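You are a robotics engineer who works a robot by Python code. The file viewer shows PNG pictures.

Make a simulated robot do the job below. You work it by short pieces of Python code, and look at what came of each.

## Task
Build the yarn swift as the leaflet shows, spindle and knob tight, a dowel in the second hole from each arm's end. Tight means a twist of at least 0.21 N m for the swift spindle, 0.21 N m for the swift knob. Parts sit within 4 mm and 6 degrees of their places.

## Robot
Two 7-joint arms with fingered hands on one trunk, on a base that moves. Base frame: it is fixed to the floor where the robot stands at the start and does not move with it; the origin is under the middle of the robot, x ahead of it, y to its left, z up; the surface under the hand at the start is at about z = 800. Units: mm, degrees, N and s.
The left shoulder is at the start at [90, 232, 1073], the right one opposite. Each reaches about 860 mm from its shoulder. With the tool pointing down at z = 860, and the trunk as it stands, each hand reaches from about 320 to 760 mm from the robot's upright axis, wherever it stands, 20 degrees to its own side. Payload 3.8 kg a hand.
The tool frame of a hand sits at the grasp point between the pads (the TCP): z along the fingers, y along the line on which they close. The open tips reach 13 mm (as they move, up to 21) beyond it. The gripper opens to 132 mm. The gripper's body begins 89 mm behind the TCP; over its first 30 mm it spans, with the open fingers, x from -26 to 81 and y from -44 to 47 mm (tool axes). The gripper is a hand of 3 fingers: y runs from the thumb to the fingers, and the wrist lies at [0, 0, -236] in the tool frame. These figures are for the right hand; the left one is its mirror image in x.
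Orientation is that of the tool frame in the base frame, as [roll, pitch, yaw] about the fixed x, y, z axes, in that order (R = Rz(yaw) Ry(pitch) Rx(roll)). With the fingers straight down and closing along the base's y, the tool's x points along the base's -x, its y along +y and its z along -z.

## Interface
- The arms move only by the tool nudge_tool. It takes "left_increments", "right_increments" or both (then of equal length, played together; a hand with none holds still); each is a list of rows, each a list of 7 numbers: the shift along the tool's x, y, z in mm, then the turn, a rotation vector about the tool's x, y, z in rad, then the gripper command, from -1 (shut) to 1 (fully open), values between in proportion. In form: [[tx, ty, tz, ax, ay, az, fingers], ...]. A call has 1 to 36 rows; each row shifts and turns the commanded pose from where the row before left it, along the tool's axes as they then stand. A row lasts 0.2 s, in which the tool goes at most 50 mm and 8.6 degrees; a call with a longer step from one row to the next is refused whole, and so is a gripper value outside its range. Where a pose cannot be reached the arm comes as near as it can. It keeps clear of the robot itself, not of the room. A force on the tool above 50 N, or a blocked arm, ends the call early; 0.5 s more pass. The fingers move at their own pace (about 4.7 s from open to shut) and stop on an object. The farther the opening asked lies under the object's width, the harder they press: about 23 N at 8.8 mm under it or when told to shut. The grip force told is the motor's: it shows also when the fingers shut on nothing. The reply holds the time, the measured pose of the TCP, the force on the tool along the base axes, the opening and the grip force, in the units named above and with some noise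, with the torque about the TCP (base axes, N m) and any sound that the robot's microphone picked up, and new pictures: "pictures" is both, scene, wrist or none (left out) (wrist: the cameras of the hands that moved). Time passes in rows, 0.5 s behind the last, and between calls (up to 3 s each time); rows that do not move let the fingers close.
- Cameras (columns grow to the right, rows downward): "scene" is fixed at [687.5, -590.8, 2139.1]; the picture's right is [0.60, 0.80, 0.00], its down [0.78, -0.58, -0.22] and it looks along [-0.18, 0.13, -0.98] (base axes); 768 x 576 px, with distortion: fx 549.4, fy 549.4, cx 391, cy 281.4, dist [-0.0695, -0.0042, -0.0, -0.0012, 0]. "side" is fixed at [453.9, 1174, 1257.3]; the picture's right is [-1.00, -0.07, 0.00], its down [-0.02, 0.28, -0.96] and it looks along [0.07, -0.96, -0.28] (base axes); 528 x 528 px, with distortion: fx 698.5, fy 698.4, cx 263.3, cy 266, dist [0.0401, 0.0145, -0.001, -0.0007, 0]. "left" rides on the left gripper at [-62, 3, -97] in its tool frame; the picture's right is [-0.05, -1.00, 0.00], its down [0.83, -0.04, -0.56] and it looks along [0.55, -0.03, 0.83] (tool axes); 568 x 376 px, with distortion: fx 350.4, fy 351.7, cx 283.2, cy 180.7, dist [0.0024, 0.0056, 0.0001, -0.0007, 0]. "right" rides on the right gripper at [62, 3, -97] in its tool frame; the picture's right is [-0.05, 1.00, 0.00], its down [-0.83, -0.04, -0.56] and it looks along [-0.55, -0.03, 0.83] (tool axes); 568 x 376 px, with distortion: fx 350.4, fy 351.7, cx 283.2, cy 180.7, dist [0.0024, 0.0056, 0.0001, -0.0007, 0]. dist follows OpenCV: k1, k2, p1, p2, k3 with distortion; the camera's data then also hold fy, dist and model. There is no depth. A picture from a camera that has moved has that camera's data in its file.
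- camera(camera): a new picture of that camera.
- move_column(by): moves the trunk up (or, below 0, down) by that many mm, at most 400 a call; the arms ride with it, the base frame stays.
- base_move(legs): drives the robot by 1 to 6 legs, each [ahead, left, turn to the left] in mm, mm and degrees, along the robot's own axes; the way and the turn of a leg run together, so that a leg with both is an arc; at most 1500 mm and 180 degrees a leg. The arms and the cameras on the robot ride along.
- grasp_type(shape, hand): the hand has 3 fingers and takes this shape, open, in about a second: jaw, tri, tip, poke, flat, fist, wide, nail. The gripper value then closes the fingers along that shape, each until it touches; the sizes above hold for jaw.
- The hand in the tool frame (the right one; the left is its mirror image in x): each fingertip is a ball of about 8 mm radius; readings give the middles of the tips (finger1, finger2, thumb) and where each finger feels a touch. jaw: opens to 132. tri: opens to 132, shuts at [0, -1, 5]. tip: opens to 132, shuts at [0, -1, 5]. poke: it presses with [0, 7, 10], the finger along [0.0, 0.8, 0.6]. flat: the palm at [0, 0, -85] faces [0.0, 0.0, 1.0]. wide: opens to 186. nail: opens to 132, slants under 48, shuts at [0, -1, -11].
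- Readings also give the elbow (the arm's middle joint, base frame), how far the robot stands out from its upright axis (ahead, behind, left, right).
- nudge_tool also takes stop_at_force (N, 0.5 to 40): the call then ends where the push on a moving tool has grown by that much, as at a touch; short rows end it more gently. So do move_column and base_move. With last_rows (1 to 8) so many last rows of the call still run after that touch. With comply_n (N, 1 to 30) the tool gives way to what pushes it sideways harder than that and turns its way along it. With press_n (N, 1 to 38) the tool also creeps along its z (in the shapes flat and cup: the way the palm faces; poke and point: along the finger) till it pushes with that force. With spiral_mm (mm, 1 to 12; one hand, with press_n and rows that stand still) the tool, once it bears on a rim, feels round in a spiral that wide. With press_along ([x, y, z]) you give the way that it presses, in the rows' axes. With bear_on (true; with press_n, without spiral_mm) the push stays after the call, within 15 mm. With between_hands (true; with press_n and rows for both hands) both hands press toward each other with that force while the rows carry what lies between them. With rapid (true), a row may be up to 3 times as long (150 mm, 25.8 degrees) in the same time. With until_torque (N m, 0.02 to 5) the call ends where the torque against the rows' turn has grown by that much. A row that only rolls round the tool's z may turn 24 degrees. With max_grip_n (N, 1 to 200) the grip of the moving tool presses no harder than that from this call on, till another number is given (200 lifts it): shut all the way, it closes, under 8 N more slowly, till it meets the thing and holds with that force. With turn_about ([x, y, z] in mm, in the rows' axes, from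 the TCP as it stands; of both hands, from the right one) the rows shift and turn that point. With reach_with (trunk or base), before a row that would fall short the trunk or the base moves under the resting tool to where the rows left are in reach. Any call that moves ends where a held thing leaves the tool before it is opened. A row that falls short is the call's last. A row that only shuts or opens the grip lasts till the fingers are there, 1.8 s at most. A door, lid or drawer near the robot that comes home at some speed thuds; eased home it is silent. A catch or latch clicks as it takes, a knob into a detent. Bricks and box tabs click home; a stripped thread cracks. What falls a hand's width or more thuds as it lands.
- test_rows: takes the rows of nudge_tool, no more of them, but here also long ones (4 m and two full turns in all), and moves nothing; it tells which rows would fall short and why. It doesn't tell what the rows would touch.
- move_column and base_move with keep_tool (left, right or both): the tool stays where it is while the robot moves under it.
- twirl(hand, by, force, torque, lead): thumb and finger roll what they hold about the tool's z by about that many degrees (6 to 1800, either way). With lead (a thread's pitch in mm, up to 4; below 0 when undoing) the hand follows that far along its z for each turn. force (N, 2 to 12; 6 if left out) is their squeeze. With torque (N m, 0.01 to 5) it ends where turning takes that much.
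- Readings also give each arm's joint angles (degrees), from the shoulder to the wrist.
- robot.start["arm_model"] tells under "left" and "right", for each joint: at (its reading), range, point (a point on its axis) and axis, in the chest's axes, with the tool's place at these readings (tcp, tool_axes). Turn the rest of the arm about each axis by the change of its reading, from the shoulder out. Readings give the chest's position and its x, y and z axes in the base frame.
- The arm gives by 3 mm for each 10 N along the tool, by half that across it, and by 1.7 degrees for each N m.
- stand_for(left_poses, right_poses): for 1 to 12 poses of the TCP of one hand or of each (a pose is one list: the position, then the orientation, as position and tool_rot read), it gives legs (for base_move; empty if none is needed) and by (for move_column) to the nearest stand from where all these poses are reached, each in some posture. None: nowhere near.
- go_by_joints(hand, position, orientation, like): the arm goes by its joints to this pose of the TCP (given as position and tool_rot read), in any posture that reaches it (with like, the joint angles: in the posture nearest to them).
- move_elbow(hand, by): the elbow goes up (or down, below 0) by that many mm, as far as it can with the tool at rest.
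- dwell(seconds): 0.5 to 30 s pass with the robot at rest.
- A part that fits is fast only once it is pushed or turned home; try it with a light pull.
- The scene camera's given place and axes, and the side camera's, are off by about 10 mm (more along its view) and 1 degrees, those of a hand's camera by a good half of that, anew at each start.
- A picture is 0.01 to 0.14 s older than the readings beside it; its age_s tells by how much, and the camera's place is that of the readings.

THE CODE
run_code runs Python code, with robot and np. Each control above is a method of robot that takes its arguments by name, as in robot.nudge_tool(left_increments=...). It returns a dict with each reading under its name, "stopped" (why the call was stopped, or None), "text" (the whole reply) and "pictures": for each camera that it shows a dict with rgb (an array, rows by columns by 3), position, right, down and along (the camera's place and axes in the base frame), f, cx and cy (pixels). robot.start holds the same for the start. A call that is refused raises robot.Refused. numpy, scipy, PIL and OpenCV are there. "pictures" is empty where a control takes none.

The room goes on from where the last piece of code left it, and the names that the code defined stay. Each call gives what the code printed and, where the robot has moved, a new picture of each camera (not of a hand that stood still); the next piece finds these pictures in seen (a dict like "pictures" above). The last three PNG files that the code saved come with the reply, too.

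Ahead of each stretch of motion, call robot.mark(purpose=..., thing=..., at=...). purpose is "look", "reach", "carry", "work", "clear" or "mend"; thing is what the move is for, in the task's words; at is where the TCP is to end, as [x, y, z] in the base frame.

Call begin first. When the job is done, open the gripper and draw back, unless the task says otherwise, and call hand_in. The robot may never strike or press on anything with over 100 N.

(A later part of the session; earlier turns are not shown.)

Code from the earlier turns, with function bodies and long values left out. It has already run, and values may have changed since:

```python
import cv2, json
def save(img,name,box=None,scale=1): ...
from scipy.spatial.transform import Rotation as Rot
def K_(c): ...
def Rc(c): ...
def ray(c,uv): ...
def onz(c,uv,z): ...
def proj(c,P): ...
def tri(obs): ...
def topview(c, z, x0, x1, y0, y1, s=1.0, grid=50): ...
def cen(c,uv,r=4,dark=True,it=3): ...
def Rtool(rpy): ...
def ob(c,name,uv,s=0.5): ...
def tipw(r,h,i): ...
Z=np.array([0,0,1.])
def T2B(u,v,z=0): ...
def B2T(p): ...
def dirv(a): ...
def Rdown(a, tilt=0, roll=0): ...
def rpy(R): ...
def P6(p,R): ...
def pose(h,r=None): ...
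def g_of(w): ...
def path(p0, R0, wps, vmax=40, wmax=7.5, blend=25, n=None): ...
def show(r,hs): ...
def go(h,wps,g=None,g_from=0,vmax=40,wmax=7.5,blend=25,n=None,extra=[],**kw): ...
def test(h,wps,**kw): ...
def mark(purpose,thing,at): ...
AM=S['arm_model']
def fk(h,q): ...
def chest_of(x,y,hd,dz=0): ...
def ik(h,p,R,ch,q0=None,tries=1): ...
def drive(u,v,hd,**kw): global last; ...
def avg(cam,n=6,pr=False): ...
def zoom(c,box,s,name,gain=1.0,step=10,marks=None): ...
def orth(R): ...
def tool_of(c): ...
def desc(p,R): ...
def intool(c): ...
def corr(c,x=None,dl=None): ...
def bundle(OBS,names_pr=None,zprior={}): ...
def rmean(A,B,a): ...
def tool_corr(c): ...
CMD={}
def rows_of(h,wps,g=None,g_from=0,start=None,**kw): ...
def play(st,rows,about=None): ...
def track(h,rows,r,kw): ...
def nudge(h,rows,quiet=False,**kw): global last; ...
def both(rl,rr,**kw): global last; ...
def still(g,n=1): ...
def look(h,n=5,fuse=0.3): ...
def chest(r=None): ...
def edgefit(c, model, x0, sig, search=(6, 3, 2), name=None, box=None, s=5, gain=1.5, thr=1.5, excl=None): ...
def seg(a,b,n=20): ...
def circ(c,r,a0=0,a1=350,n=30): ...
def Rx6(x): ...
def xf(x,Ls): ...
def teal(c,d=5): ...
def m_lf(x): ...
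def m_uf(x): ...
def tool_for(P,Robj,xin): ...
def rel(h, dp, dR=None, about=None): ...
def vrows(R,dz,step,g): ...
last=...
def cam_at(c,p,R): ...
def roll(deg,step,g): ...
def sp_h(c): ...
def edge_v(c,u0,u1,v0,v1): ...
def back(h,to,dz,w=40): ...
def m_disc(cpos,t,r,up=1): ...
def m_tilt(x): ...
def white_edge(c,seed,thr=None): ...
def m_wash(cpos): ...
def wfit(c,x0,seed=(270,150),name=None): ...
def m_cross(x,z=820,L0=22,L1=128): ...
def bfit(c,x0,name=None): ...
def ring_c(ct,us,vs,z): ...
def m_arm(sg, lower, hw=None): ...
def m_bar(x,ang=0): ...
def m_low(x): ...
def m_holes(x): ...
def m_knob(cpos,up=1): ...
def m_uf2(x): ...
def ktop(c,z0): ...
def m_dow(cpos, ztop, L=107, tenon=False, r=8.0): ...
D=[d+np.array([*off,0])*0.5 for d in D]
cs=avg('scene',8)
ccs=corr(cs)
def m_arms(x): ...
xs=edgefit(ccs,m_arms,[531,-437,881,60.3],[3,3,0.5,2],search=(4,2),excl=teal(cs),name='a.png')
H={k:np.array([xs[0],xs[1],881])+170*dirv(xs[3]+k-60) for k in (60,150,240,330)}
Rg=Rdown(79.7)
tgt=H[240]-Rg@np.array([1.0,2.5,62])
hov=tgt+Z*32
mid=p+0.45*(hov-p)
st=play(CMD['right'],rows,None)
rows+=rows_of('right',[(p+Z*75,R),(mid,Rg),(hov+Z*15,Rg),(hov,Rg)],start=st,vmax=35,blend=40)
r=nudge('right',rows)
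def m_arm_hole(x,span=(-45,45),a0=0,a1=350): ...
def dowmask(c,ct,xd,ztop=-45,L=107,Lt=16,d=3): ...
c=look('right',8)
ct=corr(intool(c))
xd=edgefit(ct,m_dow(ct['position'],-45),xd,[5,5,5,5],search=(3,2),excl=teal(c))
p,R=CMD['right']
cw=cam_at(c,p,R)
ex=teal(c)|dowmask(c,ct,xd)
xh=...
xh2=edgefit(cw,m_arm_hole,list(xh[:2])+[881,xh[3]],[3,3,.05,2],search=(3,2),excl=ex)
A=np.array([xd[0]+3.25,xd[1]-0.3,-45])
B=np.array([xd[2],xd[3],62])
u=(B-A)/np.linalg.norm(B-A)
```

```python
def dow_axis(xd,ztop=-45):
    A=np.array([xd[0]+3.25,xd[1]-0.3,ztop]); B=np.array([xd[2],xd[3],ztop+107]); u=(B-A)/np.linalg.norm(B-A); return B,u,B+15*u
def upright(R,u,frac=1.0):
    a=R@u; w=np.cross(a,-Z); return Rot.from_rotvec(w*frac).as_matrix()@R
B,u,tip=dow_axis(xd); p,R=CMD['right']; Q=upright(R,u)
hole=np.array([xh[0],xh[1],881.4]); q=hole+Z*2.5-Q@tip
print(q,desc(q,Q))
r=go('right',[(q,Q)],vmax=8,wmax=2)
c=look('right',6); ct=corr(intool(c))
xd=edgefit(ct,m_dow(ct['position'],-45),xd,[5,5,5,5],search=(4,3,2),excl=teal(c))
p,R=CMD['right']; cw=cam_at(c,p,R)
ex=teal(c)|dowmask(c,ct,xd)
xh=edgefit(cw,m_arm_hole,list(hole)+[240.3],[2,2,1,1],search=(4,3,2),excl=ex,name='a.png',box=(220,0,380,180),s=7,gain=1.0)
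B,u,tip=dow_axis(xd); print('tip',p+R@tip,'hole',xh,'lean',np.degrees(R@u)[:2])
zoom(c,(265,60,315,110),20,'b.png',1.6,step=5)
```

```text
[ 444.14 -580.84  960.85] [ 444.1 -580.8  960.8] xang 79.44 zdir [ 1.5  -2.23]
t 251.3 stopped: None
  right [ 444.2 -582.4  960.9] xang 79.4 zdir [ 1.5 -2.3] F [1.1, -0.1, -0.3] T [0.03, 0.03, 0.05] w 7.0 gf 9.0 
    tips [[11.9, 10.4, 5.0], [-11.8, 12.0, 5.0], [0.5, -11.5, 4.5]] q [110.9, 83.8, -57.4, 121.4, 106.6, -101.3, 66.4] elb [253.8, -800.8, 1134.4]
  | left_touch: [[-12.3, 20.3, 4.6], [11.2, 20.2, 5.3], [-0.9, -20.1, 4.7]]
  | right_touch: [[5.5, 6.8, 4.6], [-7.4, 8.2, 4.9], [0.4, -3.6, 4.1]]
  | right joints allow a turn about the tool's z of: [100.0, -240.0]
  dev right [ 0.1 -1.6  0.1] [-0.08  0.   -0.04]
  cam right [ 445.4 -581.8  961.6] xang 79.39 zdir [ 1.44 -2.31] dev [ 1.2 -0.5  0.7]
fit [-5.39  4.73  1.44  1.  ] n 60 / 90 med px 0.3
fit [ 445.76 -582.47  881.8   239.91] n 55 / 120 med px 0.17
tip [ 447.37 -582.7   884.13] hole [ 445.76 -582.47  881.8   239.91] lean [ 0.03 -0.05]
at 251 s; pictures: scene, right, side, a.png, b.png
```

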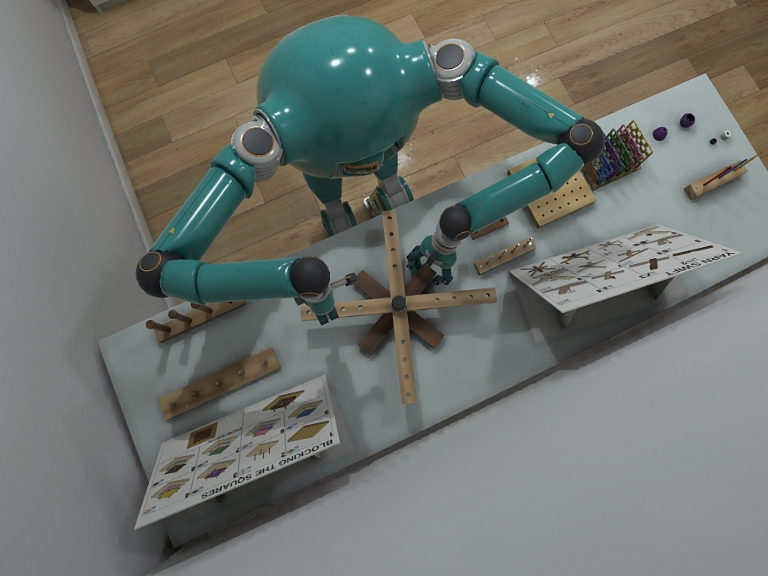

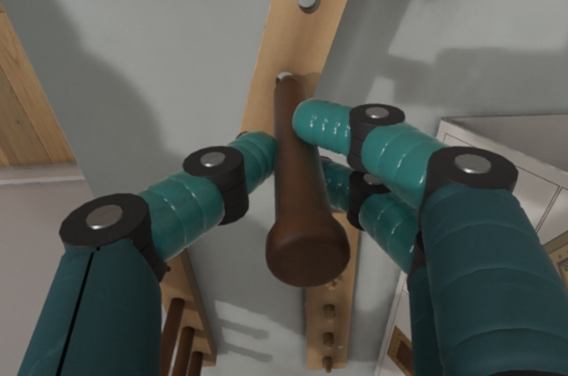

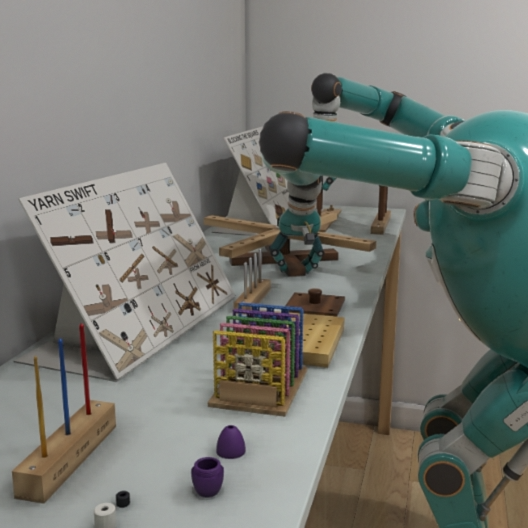

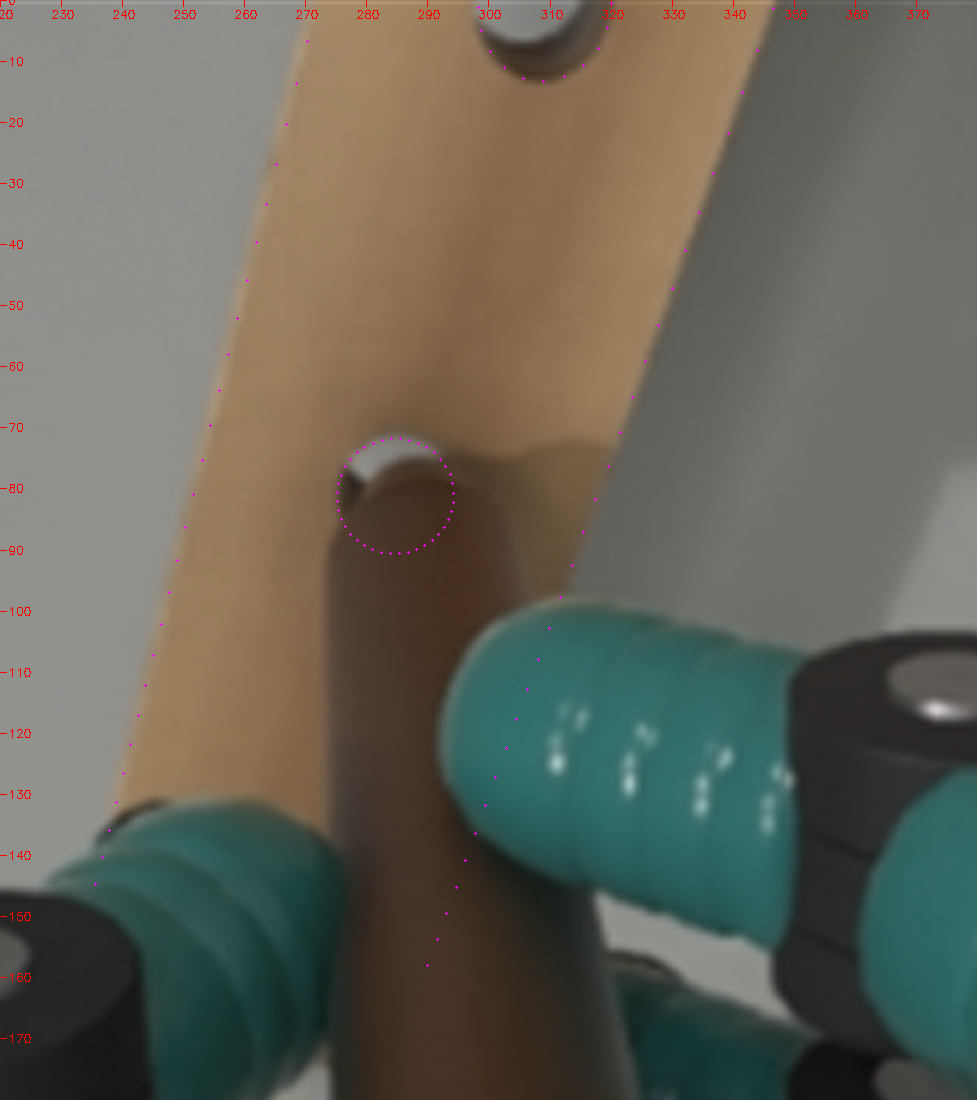

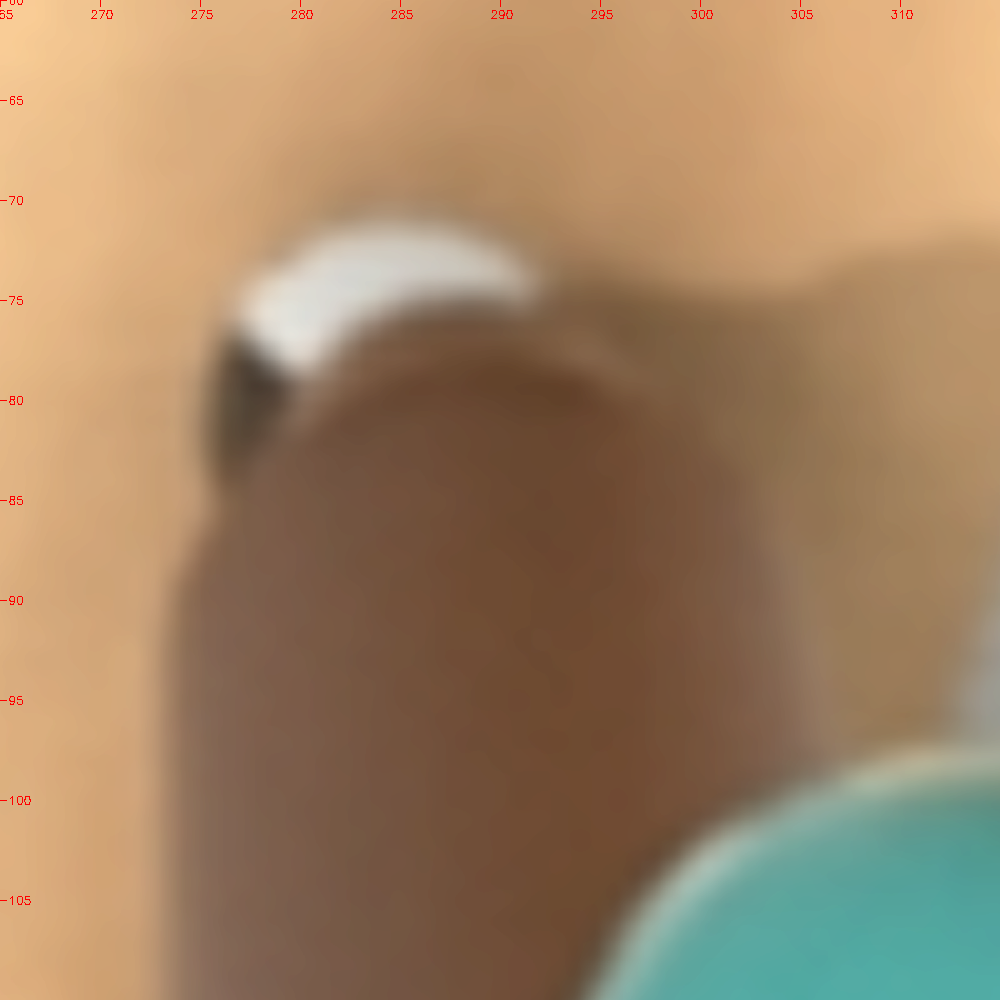

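```python
p,R=CMD['right']
rows=[list(R.T@np.array([-1.7,0.6,-0.7]))+[0,0,0,-1]]+vrows(R,-4,1.4,-1)+vrows(R,-16,2.7,-1)
r=nudge('right',rows,stop_at_force=3.5)
c=look('right',6); ct=corr(intool(c))
xd2=edgefit(ct,m_dow(ct['position'],-45),xd,[5,5,5,5],search=(8,4,3,2),excl=teal(c),name='a.png')
cd=avg('side'); zoom(cd,(270,100,400,260),6,'b.png',1.4)
```

```text
t 253.7 stopped: None
  right [ 443.4 -580.3  940. ] xang 79.4 zdir [ 1.5 -2.3] F [0.0, 0.3, 1.1] T [0.03, 0.02, -0.04] w 7.0 gf 8.2 
    tips [[11.9, 10.4, 5.0], [-11.3, 11.1, 5.1], [0.5, -11.5, 4.5]] q [108.4, 84.1, -58.1, 123.3, 104.5, -98.8, 66.9] elb [251.8, -801.0, 1126.5]
  | left_touch: [[-12.1, 19.6, 5.3], [11.3, 20.3, 5.0], [0.1, -20.3, 4.3]]
  | right_touch: [[5.6, 7.5, 4.7], [-6.1, 8.8, 5.7], [0.0, -5.5, 4.5]]
  | right joints allow a turn about the tool's z of: [100.0, -240.0]
  dev right [ 0.6  0.6 -0.4] [-0.04 -0.02 -0.01]
  cam right [ 444.8 -580.2  941.6] xang 79.40 zdir [ 1.47 -2.27] dev [1.8 0.5 1.4]
fit [-4.71  3.74  0.14  1.38] n 60 / 90 med px 0.1
at 254 s; pictures: scene, right, side, a.png, b.png
```

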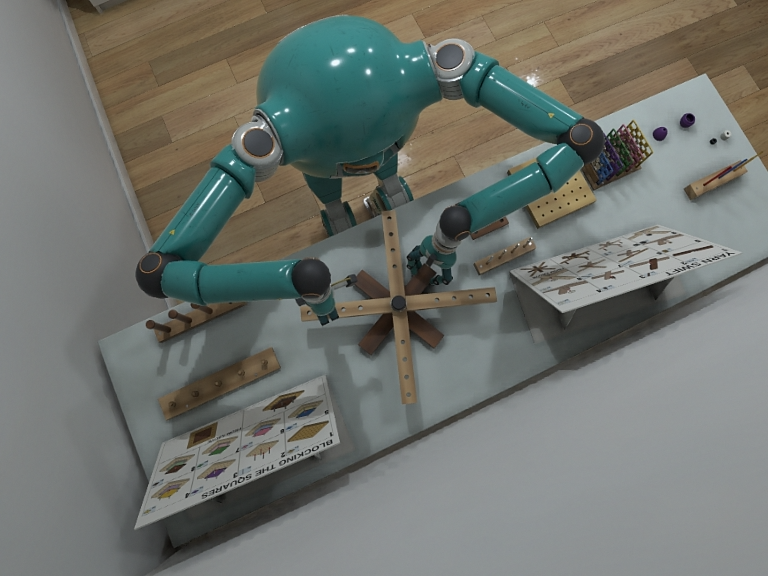

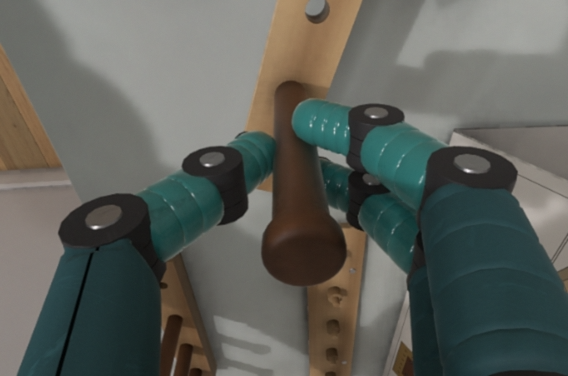

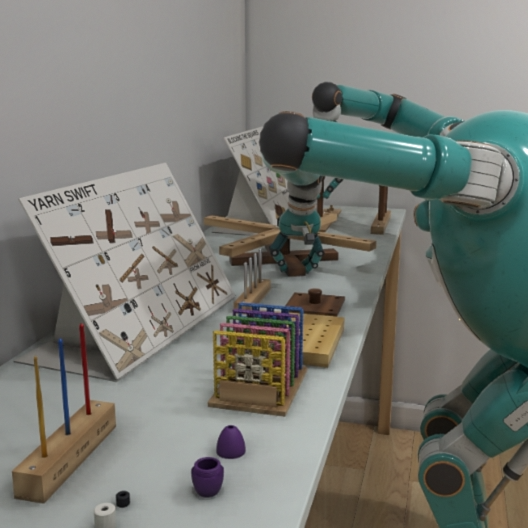

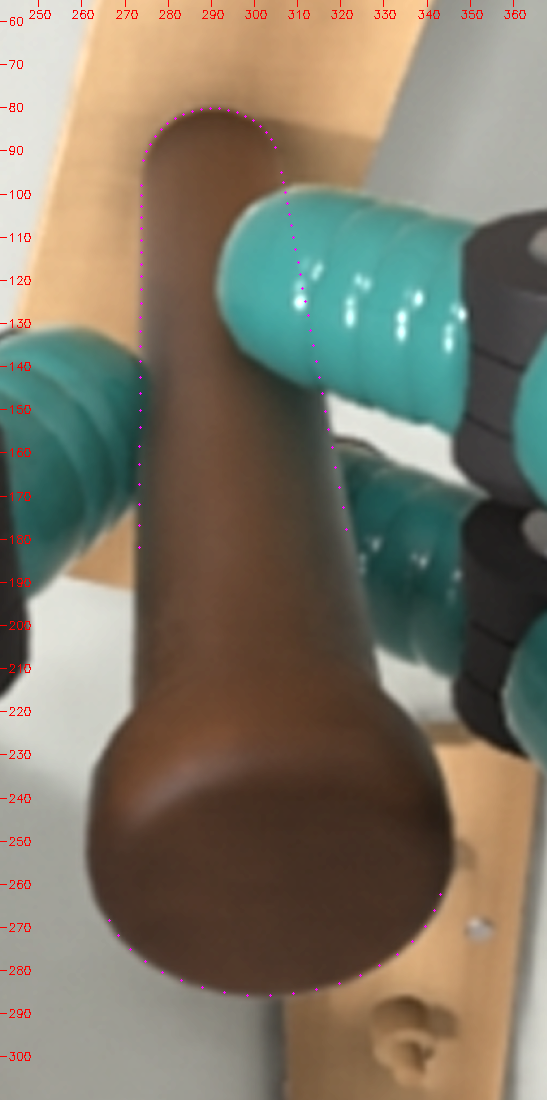

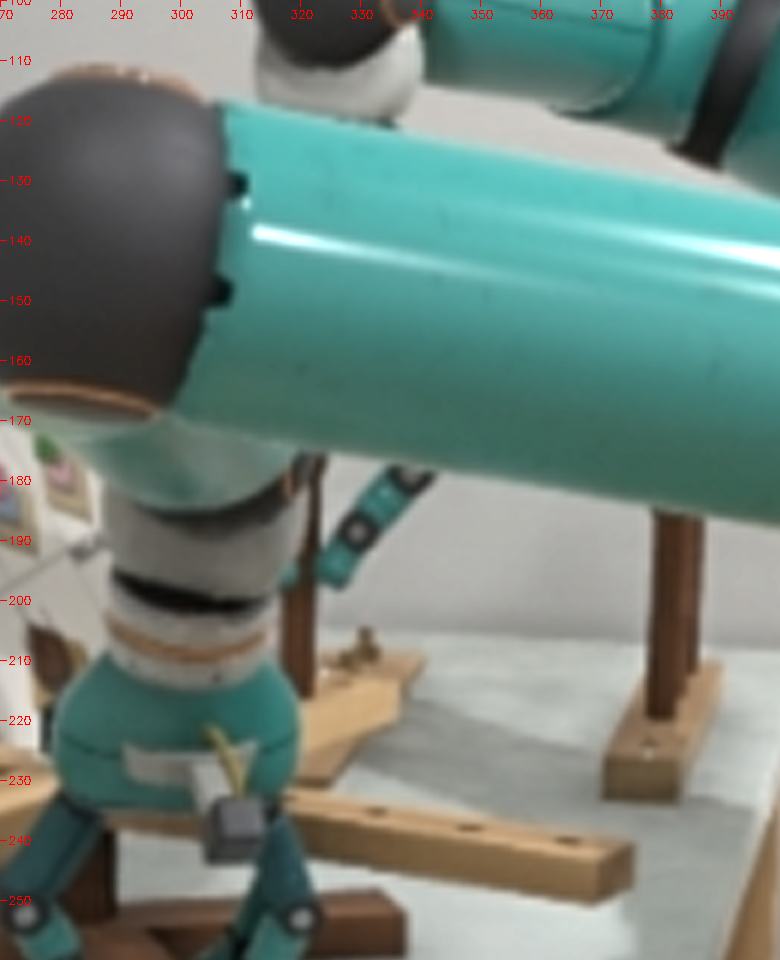

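```python
def m_arm_only(x,span=(-45,45)):
    c0=np.array(x[:3]); a=dirv(x[3]); b=dirv(x[3]+90)
    return [circ(c0-40*a,5.13,n=20),circ(c0+40*a,5.13,n=20),seg(c0+60*a+14*b,c0+60*a-14*b,12)]+[seg(c0+span[0]*a+t*17*b,c0+span[1]*a+t*17*b,40) for t in (1,-1)]
def seatcheck(xd,xh,name=None):
    c=look('right',6); ct=corr(intool(c))
    xd=edgefit(ct,m_dow(ct['position'],-45),xd,[5,5,5,5],search=(8,4,3,2),excl=teal(c))
    p,R=CMD['right']; cw=cam_at(c,p,R); ex=teal(c)|dowmask(c,ct,xd,d=7)
    xa=edgefit(cw,m_arm_only,xh,[3,3,4,2],search=(6,3,2),excl=ex,name=name,box=(200,0,400,210),s=5,gain=1.3)
    B,u,tip=dow_axis(xd); print('shoulder',p+R@B,'arm',xa,'lean',np.degrees(R@u)[:2]); return c,xd,xa
c1,xd2,xa=seatcheck(xd2,xh,'a.png')
p,R=CMD['right']; mark('work','dowel',p-Z*3)
r=nudge('right',vrows(R,-6,1.2,-1),stop_at_force=3.5)
c2,xd3,xa=seatcheck(xd2,xa,'b.png')
```

```text
cam right [ 444.8 -580.2  941.6] xang 79.40 zdir [ 1.47 -2.27] dev [1.3 0.4 1. ]
fit [-4.7   3.74  0.14  1.38] n 60 / 90 med px 0.09
fit [ 446.95 -582.6   880.52  240.35] n 67 / 132 med px 0.19
shoulder [ 446.92 -583.    879.07] arm [ 446.95 -582.6   880.52  240.35] lean [ 0.55 -1.24]
t 255.1 stopped: None
  right [ 443.  -581.8  934.3] xang 79.4 zdir [ 1.4 -2.2] F [-0.1, 0.5, 0.3] T [0.02, 0.02, 0.01] w 7.0 gf 8.5 
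    tips [[11.9, 10.4, 5.0], [-11.3, 11.1, 5.1], [0.5, -11.5, 4.5]] q [107.5, 84.2, -58.3, 123.6, 103.8, -98.1, 66.8] elb [248.6, -800.3, 1124.7]
  | left_touch: [[-12.3, 20.5, 5.7], [10.9, 19.8, 5.3], [-0.1, -19.9, 3.9]]
  | right_touch: [[6.1, 7.1, 4.9], [-6.9, 6.8, 5.1], [-0.1, -5.1, 3.1]]
  | right joints allow a turn about the tool's z of: [100.0, -240.0]
  dev right [-0.9 -1.4 -0.7] [ 0.08  0.06 -0.01]
  cam right [ 445.2 -580.9  934.6] xang 79.49 zdir [ 1.52 -2.25] dev [ 1.5 -0.  -0.2]
fit [-5.23  3.47  0.59  1.6 ] n 62 / 90 med px 0.13
fit [ 447.11 -582.87  875.67  240.3 ] n 64 / 132 med px 0.22
shoulder [ 447.39 -583.    872.81] arm [ 447.11 -582.87  875.67  240.3 ] lean [ 0.9  -0.75]
at 255 s; pictures: scene, right, side, a.png, b.png
```

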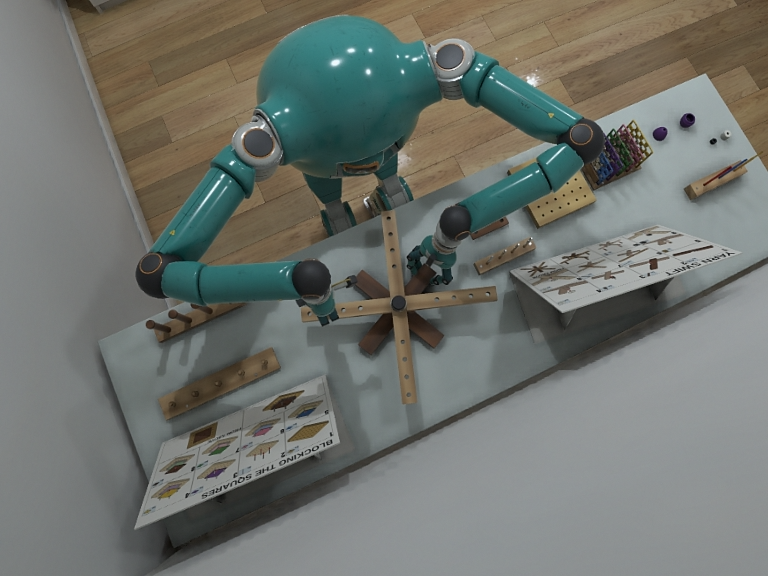

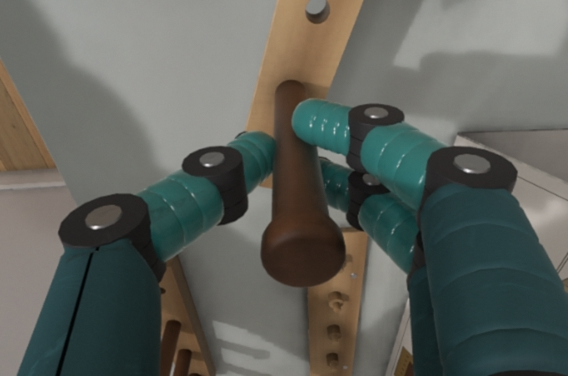

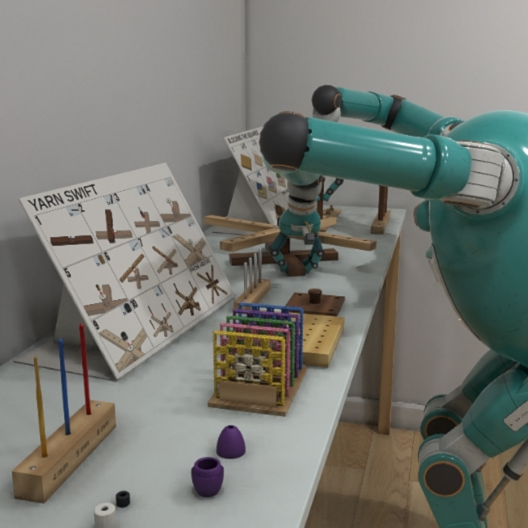

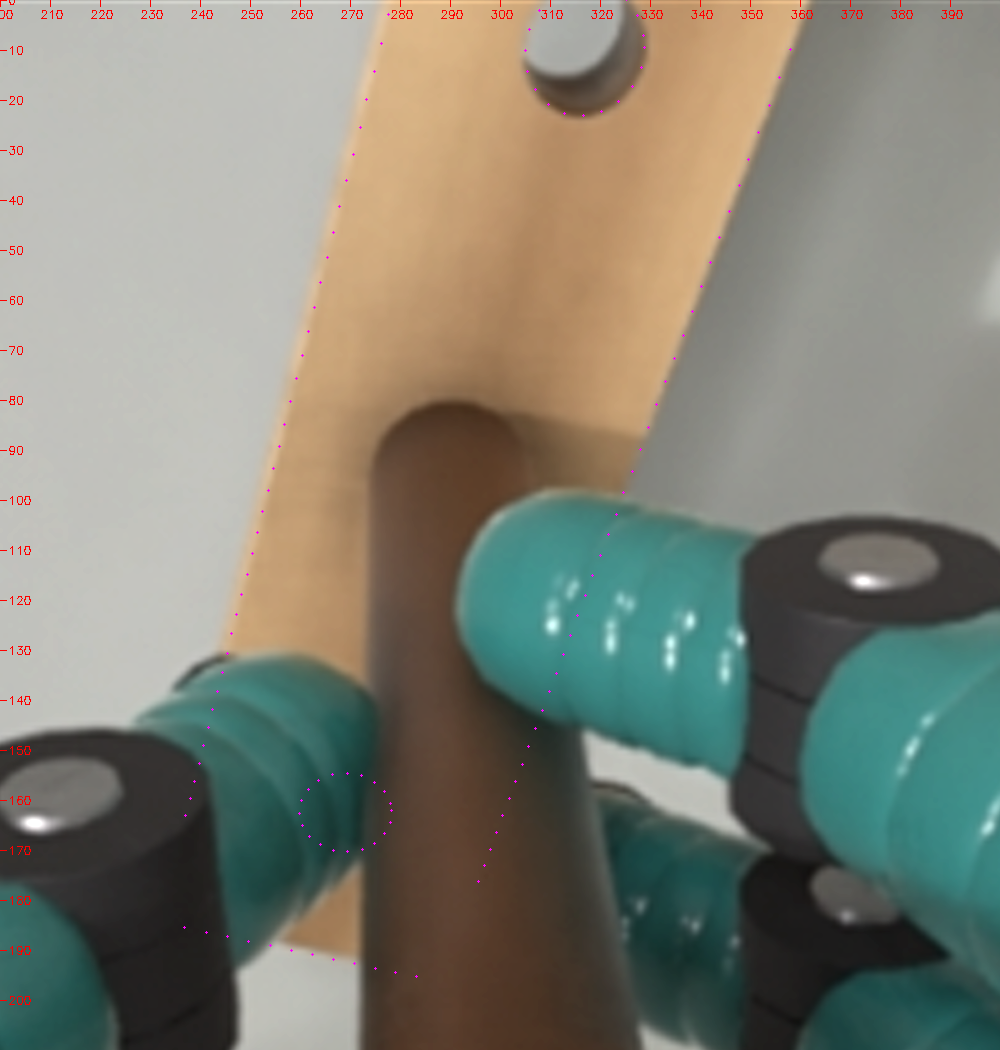

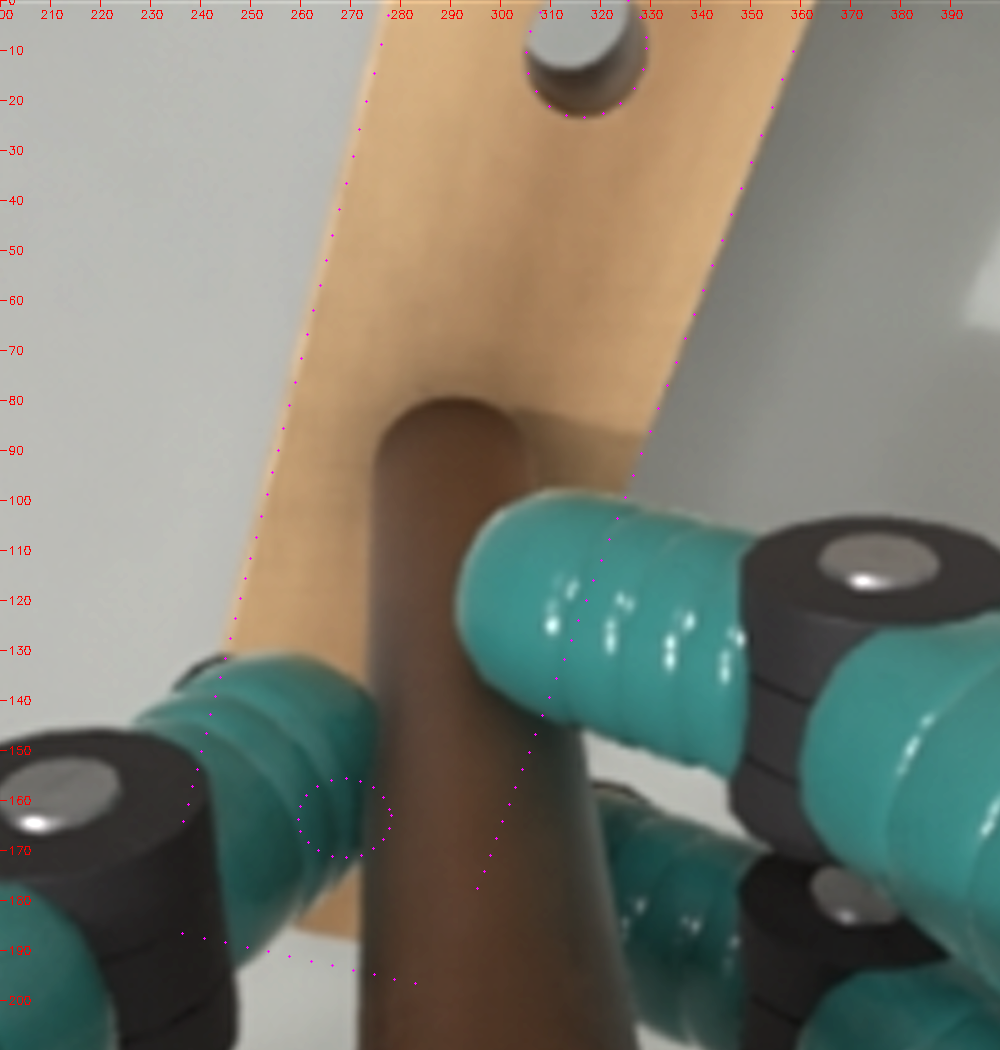

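```python
p,R=CMD['right']; G36=g_of(37)
mark('clear','dowel',p+Z*60-35*R[:,0])
r=nudge('right',vrows(R,7,3.5,-1)+still(G36))
p,R=CMD['right']
def pickpose(i): 
    q=D[i]-Rg@np.array([-1.2,2.8,0]); q[2]=884; return q
q=pickpose(1); mark('reach','dowel',q)
w1=p+Z*45-40*Rg[:,0]; w2=q+Z*85+25*Rg[:,0]+1.2*Rg[:,1]; w3=q+Z*30+1.2*Rg[:,1]
r=go('right',[(w1,R),(w2,Rg),(w3,Rg),(q,Rg)],vmax=35,blend=30)
c=look('right'); ct=corr(intool(c))
xd=edgefit(ct,m_dow(ct['position'],-45),[-3.5,3.3,-0.3,2.8],[4,4,4,4],search=(12,6,3,2),excl=teal(c),name='a.png')
cs=avg('scene'); zoom(cs,(280,190,520,420),4.5,'b.png',1.3)
```

```text
t 256.7 stopped: None
  right [ 444.7 -581.4  940.2] xang 79.4 zdir [ 1.4 -2.2] F [-0.5, -0.3, 0.5] T [0.01, 0.0, -0.02] w 37.6 gf 0.1 
    tips [[12.4, 25.9, 4.5], [-11.5, 26.8, 5.5], [-1.3, -26.6, 3.9]] q [108.2, 84.1, -57.9, 123.2, 104.5, -98.9, 66.7] elb [250.9, -804.2, 1127.1]
  | left_touch: [[-12.6, 20.4, 5.2], [10.7, 19.5, 4.7], [0.1, -20.4, 4.2]]
  | right joints allow a turn about the tool's z of: [100.0, -240.0]
  dev right [ 0.6 -0.6 -1.5] [ 0.06  0.06 -0.03]
t 259.9 stopped: None
  right [ 267.6 -816.6  884.3] xang 79.8 zdir [-0.1 -0.2] F [0.8, 0.6, 0.0] T [-0.02, 0.0, 0.02] w 38.1 gf 0.2 
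    tips [[12.4, 25.9, 4.5], [-11.5, 26.8, 5.5], [-1.3, -26.6, 3.9]] q [100.0, 136.5, -83.1, 124.4, 107.4, -75.8, 9.7] elb [-24.5, -784.6, 1184.0]
  | left_touch: [[-12.5, 20.0, 4.7], [11.3, 20.1, 4.6], [0.0, -19.8, 4.4]]
  | right joints allow a turn about the tool's z of: [170.0, -180.0]
  dev right [-1.9 -0.6  0.3] [-0.18  0.13  0.1 ]
  cam right [ 269.3 -813.7  885.3] xang 79.89 zdir [-0.08 -0.31] dev [0.4 2.5 1.3]
fit [-1.8   3.37  0.28  3.37] n 88 / 90 med px 0.19
at 260 s; pictures: scene, right, side, a.png, b.png
```

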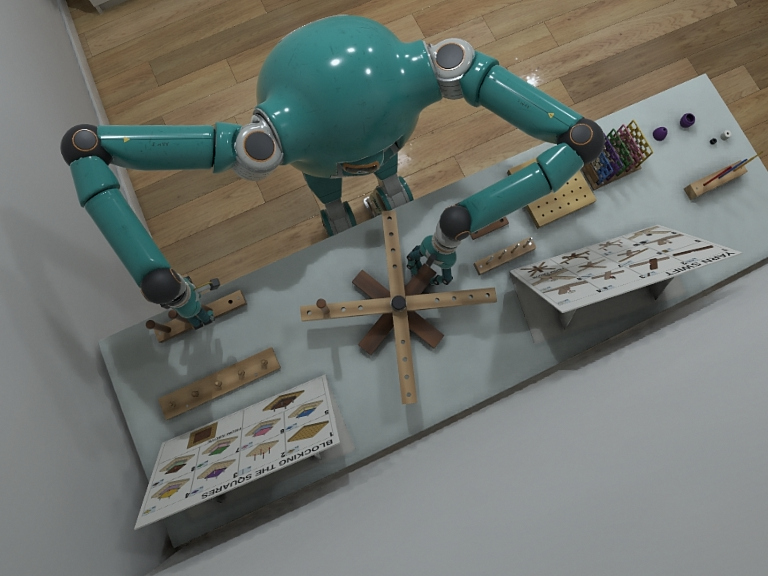

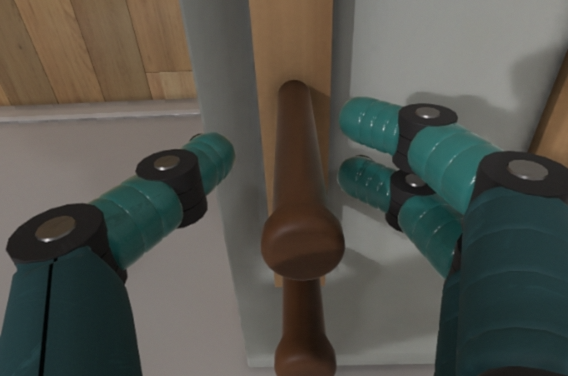

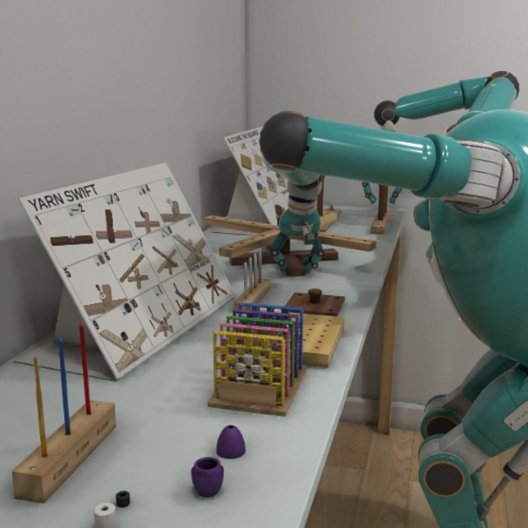

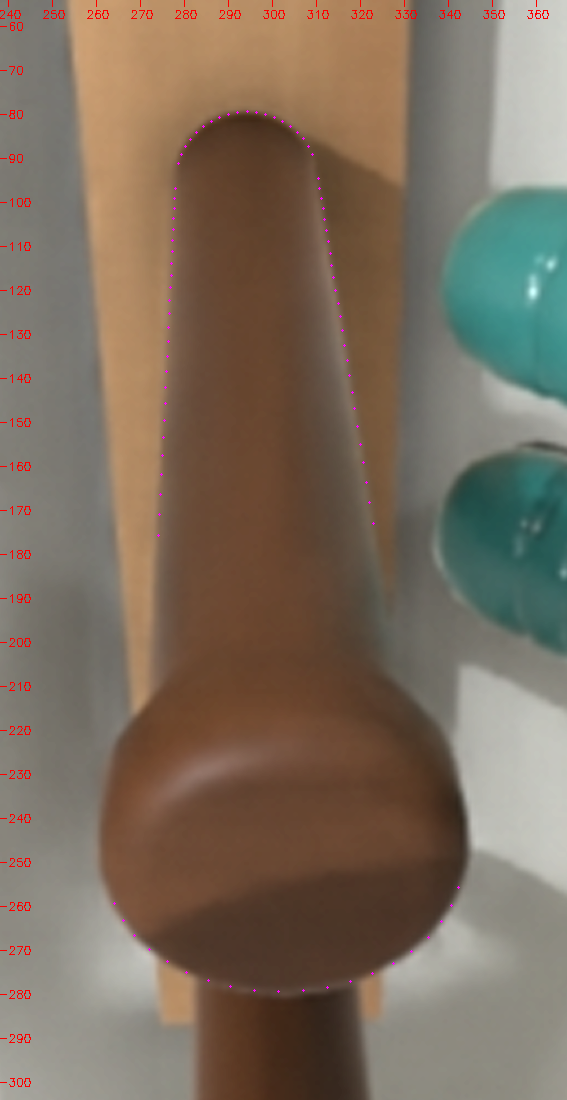

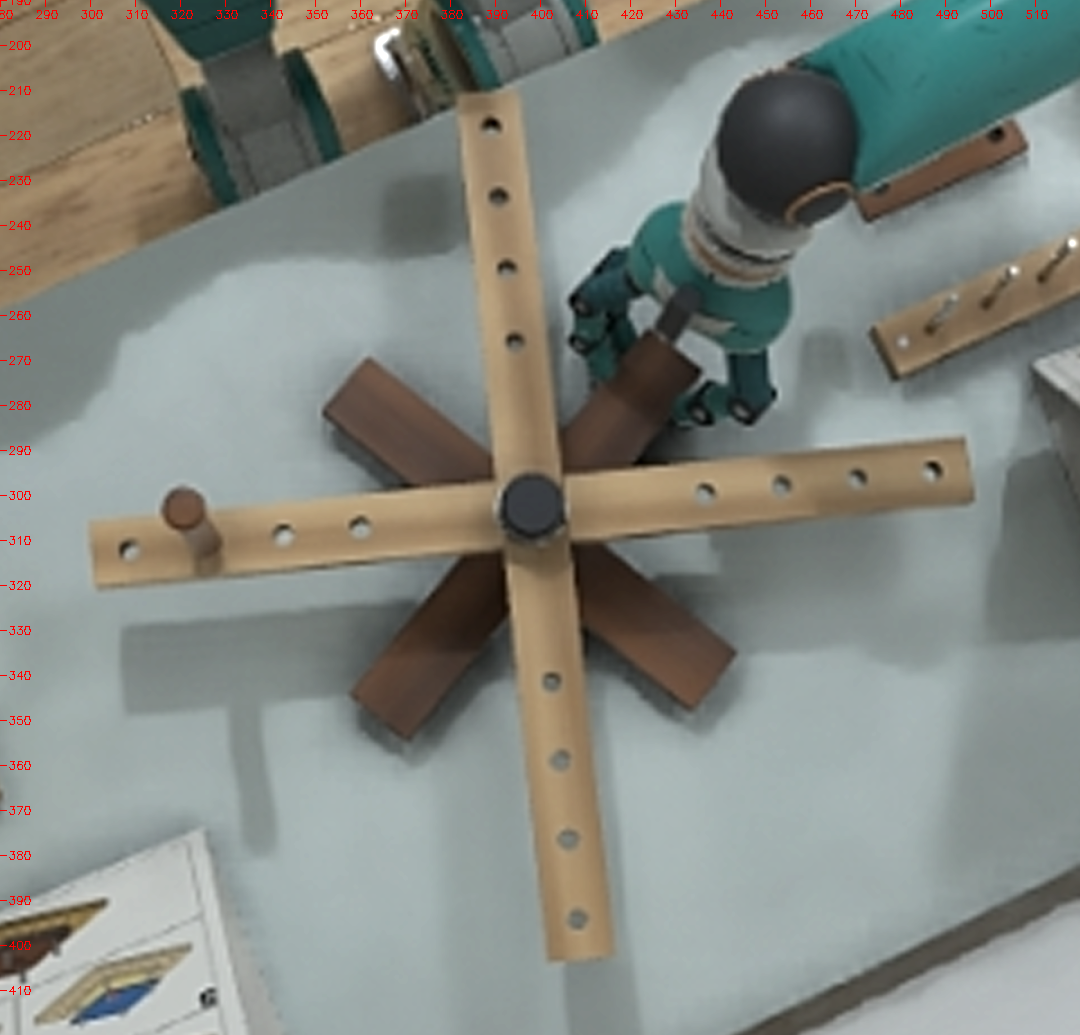

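```python
ccs=corr(cs)
for uv,z in (((585,170),930),((600,135),930),((635,120),930),((652,152),810),((595,190),810),((540,225),830),((510,170),830)): print(uv,np.round(onz(ccs,uv,z)))
pl,Rl=CMD['left']
for q,Q in (((300,60,980),Rdown(300,10)),((310,120,980),Rdown(310,10)),((300,100,980),Rdown(330,0)),((330,0,980),Rdown(300,10))):
    print(q); test('left',[(pl+Z*130,Rl),(np.array(q,float),Q)])
xs=edgefit(ccs,m_arms,xs,[3,3,0.5,2],search=(3,2),excl=teal(cs))
```

```text
(585, 170) [533. 113. 930.]
(600, 135) [484. 203. 930.]
(635, 120) [503. 304. 930.]
(652, 152) [582. 368. 810.]
(595, 190) [576. 167. 810.]
(540, 225) [569. -22. 830.]
(510, 170) [408.   7. 830.]
(300, 60, 980)
left hand would fall short: row 10, 11, 12, 13, 14, 15, 16, 17 (row 10: joint 4, 6 at its end (1 is at the shoulder); short by 39.0 mm and 2.0 degrees; the last pose is in reach with the trunk moved by -50.0 mm; with reach_with the robot looks for a place from which the rows are in reach)
left fingertips at the last pose, as now bent (base frame): [[272.0, 57.0, 972.0], [284.0, 37.0, 976.0], [322.0, 73.0, 975.0]]
(310, 120, 980)
left hand would fall short: row 10, 11, 12, 13 (row 10: joint 4, 6 at its end (1 is at the shoulder); short by 36.0 mm and 2.0 degrees; another posture of the arm reaches the last pose; with reach_with the robot looks for a place from which the rows are in reach)
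left fingertips at the last pose, as now bent (base frame): [[283.0, 113.0, 972.0], [298.0, 95.0, 976.0], [329.0, 137.0, 975.0]]
(300, 100, 980)
left hand would fall short: row 10, 11, 12, 13, 14, 15 (row 10: joint 4, 6 at its end (1 is at the shoulder); short by 17.0 mm and 2.0 degrees; another posture of the arm reaches the last pose; with reach_with the robot looks for a place from which the rows are in reach)
left fingertips at the last pose, as now bent (base frame): [[276.0, 84.0, 974.0], [297.0, 73.0, 974.0], [312.0, 123.0, 975.0]]
(330, 0, 980)
left hand would fall short: row 9, 10, 11, 12, 13, 14, 15 (row 9: joint 4, 6 at its end (1 is at the shoulder); short by 10.0 mm and 0.0 degrees; the last pose is in reach with the trunk moved by -50.0 mm; with reach_with the robot looks for a place from which the rows are in reach)
left fingertips at the last pose, as now bent (base frame): [[302.0, -3.0, 972.0], [314.0, -23.0, 976.0], [352.0, 13.0, 975.0]]
fit [ 531.34 -436.55  880.84   60.56] n 187 / 192 med px 0.2
at 260 s; pictures: scene, side
```

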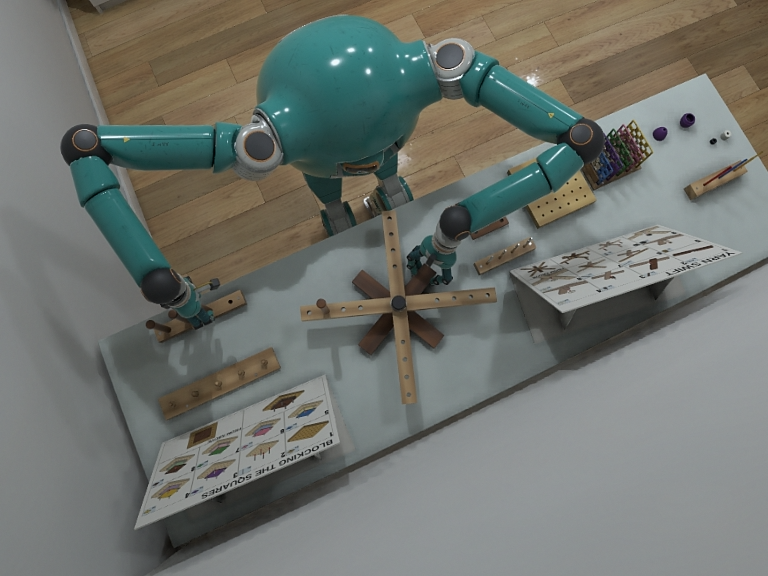

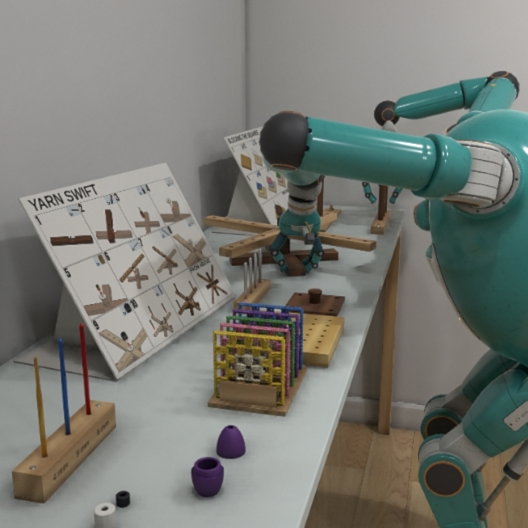

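```python
A=lambda *a:np.array(a,float)
wl=[(pl+Z*135,Rl),(A(470,-90,965),Rdown(287,8)),(A(415,95,968),Rdown(295,3)),(A(320,190,965),Rdown(305,0))]
test('left',wl,blend=30)
H={k:np.array([xs[0],xs[1],881])+170*dirv(xs[3]+k-60) for k in (60,150,240,330)}
p,R=CMD['right']; R60=Rdown(100)
tgt=H[60]-R60@A(1.0,1.2,62); hov=tgt+Z*28
wr=[(p+Z*75,R),(A(310,-700,1000),Rdown(83)),(A(380,-550,1008),Rdown(88)),(hov+Z*37-25*dirv(50),R60),(hov,R60)]
test('right',wr,vmax=40,blend=40)
ch=chest(); q0=last['left_joint angles']
for w,Q in wl:
    e,q0,el=ik('left',w,Q,ch,q0); print('L',round(e,1),np.round(q0),np.round(el))
q0=last['right_joint angles']
for w,Q in wr+[(tgt,R60)]:
    e,q0,el=ik('right',w,Q,ch,q0); print('R',round(e,1),np.round(q0),np.round(el))
print(AM['right']['range'])
```

```text
left hand would fall short: row 17, 18, 19, 20 (row 17: joint 2, 6 at its end (1 is at the shoulder); short by 10.0 mm and 1.0 degrees; another posture of the arm reaches the last pose; with reach_with the robot looks for a place from which the rows are in reach)
left fingertips at the last pose, as now bent (base frame): [[291.0, 185.0, 959.0], [305.0, 166.0, 959.0], [340.0, 205.0, 960.0]]
every row is in reach
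right fingertips at the last pose, as now bent (base frame): [[637.0, -275.0, 965.0], [641.0, -298.0, 965.0], [587.0, -296.0, 966.0]]
L 0.0 [128.  62. -76. 120. -79.  71. 114.] [ 491.   43. 1170.]
L 0.0 [137. 103. -87. 135. -64.  84.  89.] [ 343.  215. 1177.]
L 0.0 [128. 137. -80. 134. -64.  99.  63.] [ 164.  261. 1134.]
L 51.4 [126. 145. -82. 129. -68. 113.  59.] [ 120.  255. 1126.]
R 0.0 [103. 137. -72. 120. 114. -90.   9.] [ -28. -781. 1185.]
R 0.0 [108. 124. -56. 129. 121. -99.  34.] [  38. -810. 1176.]
R 0.0 [ 116.   86.  -50.  129.  120. -105.   68.] [ 241. -799. 1154.]
R 0.0 [ 130.   27.  -62.   66.   96. -108.   49.] [ 427. -535. 1150.]
R 0.0 [ 129.   23.  -67.   61.   96. -103.   47.] [ 430. -515. 1139.]
R 0.0 [ 127.   24.  -69.   63.   95. -100.   48.] [ 432. -521. 1126.]
[[-66.0, 170.0], [-23.0, 147.0], [-147.0, 147.0], [2.0, 144.0], [-164.0, 164.0], [-115.0, 115.0], [-172.0, 172.0]]
at 260 s; pictures: scene, side
```

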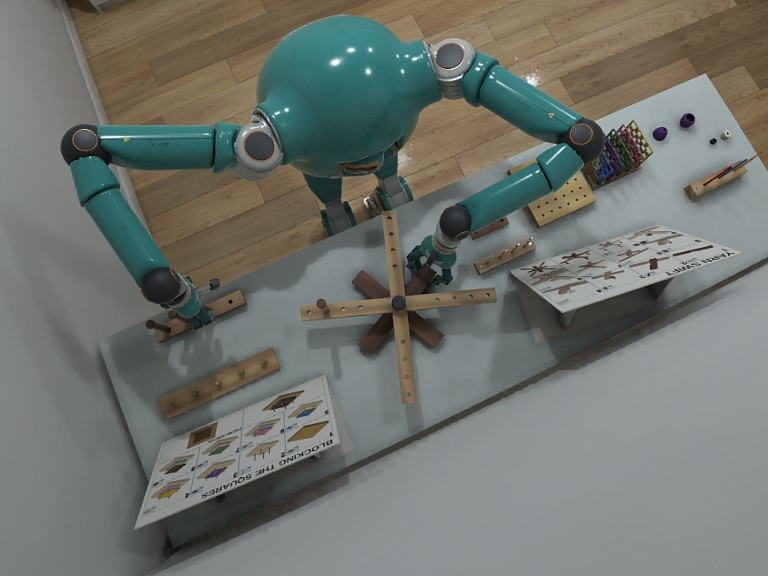

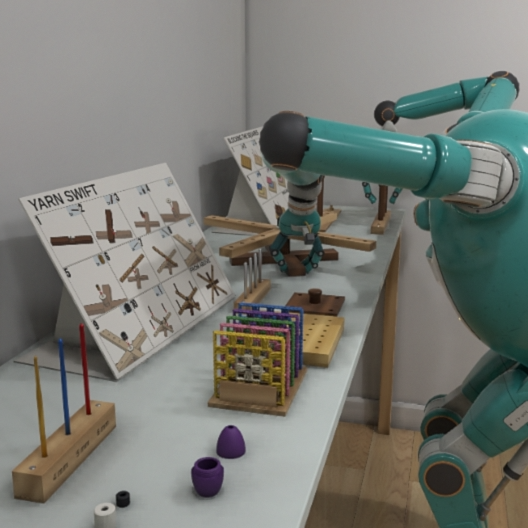

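```python
for e3,e4 in (((405,80,955),(325,160,905)),((405,80,955),(335,150,915)),((400,70,950),(310,150,890))):
    wl=[(pl+Z*135,Rl),(A(470,-90,965),Rdown(287,8)),(A(*e3),Rdown(295,3)),(A(*e4),Rdown(305,0))]
    test('left',wl,blend=30)
# clearance of the opened left fingers to the arms while rising
for pt in ([0,-50,-40],[12,50,-40],[-12,50,-40],[0,-46,0],[24,44,0],[28,55,-40],[14,-55,-40]):
    P=pl+Rl@A(*pt); d=P[:2]-xs[:2]; print(pt,np.round(P),'to 60 arm',round(abs(d@dirv(150.5)[:2])-17),'to 150 arm',round(abs(d@dirv(60.5)[:2])-17))
```

```text
left hand would fall short: row 17, 18, 19, 20 (row 17: joint 2 at its end (1 is at the shoulder); short by 15.0 mm and 1.0 degrees; another posture of the arm reaches the last pose; with reach_with the robot looks for a place from which the rows are in reach)
left fingertips at the last pose, as now bent (base frame): [[296.0, 156.0, 899.0], [310.0, 136.0, 899.0], [345.0, 176.0, 900.0]]
left hand would fall short: row 17, 18, 19 (row 17: joint 2 at its end (1 is at the shoulder); short by 31.0 mm and 3.0 degrees; another posture of the arm reaches the last pose; with reach_with the robot looks for a place from which the rows are in reach)
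left fingertips at the last pose, as now bent (base frame): [[307.0, 146.0, 909.0], [320.0, 126.0, 909.0], [355.0, 165.0, 910.0]]
left hand would fall short: row 17, 18, 19, 20 (row 17: joint 2, 4 at its end (1 is at the shoulder); short by 26.0 mm and 2.0 degrees; another posture of the arm reaches the last pose; with reach_with the robot looks for a place from which the rows are in reach)
left fingertips at the last pose, as now bent (base frame): [[281.0, 146.0, 884.0], [295.0, 126.0, 884.0], [330.0, 166.0, 885.0]]
[0, -50, -40] [ 545. -307.  858.] to 60 arm 35 to 150 arm 102
[12, 50, -40] [ 451. -344.  862.] to 60 arm 98 to 150 arm 24
[-12, 50, -40] [ 445. -323.  854.] to 60 arm 114 to 150 arm 40
[0, -46, 0] [ 544. -321.  820.] to 60 arm 28 to 150 arm 90
[24, 44, 0] [ 464. -367.  829.] to 60 arm 76 to 150 arm 10
[28, 55, -40] [ 451. -360.  868.] to 60 arm 91 to 150 arm 10
[14, -55, -40] [ 553. -318.  862.] to 60 arm 22 to 150 arm 97
at 260 s; pictures: scene, side
```

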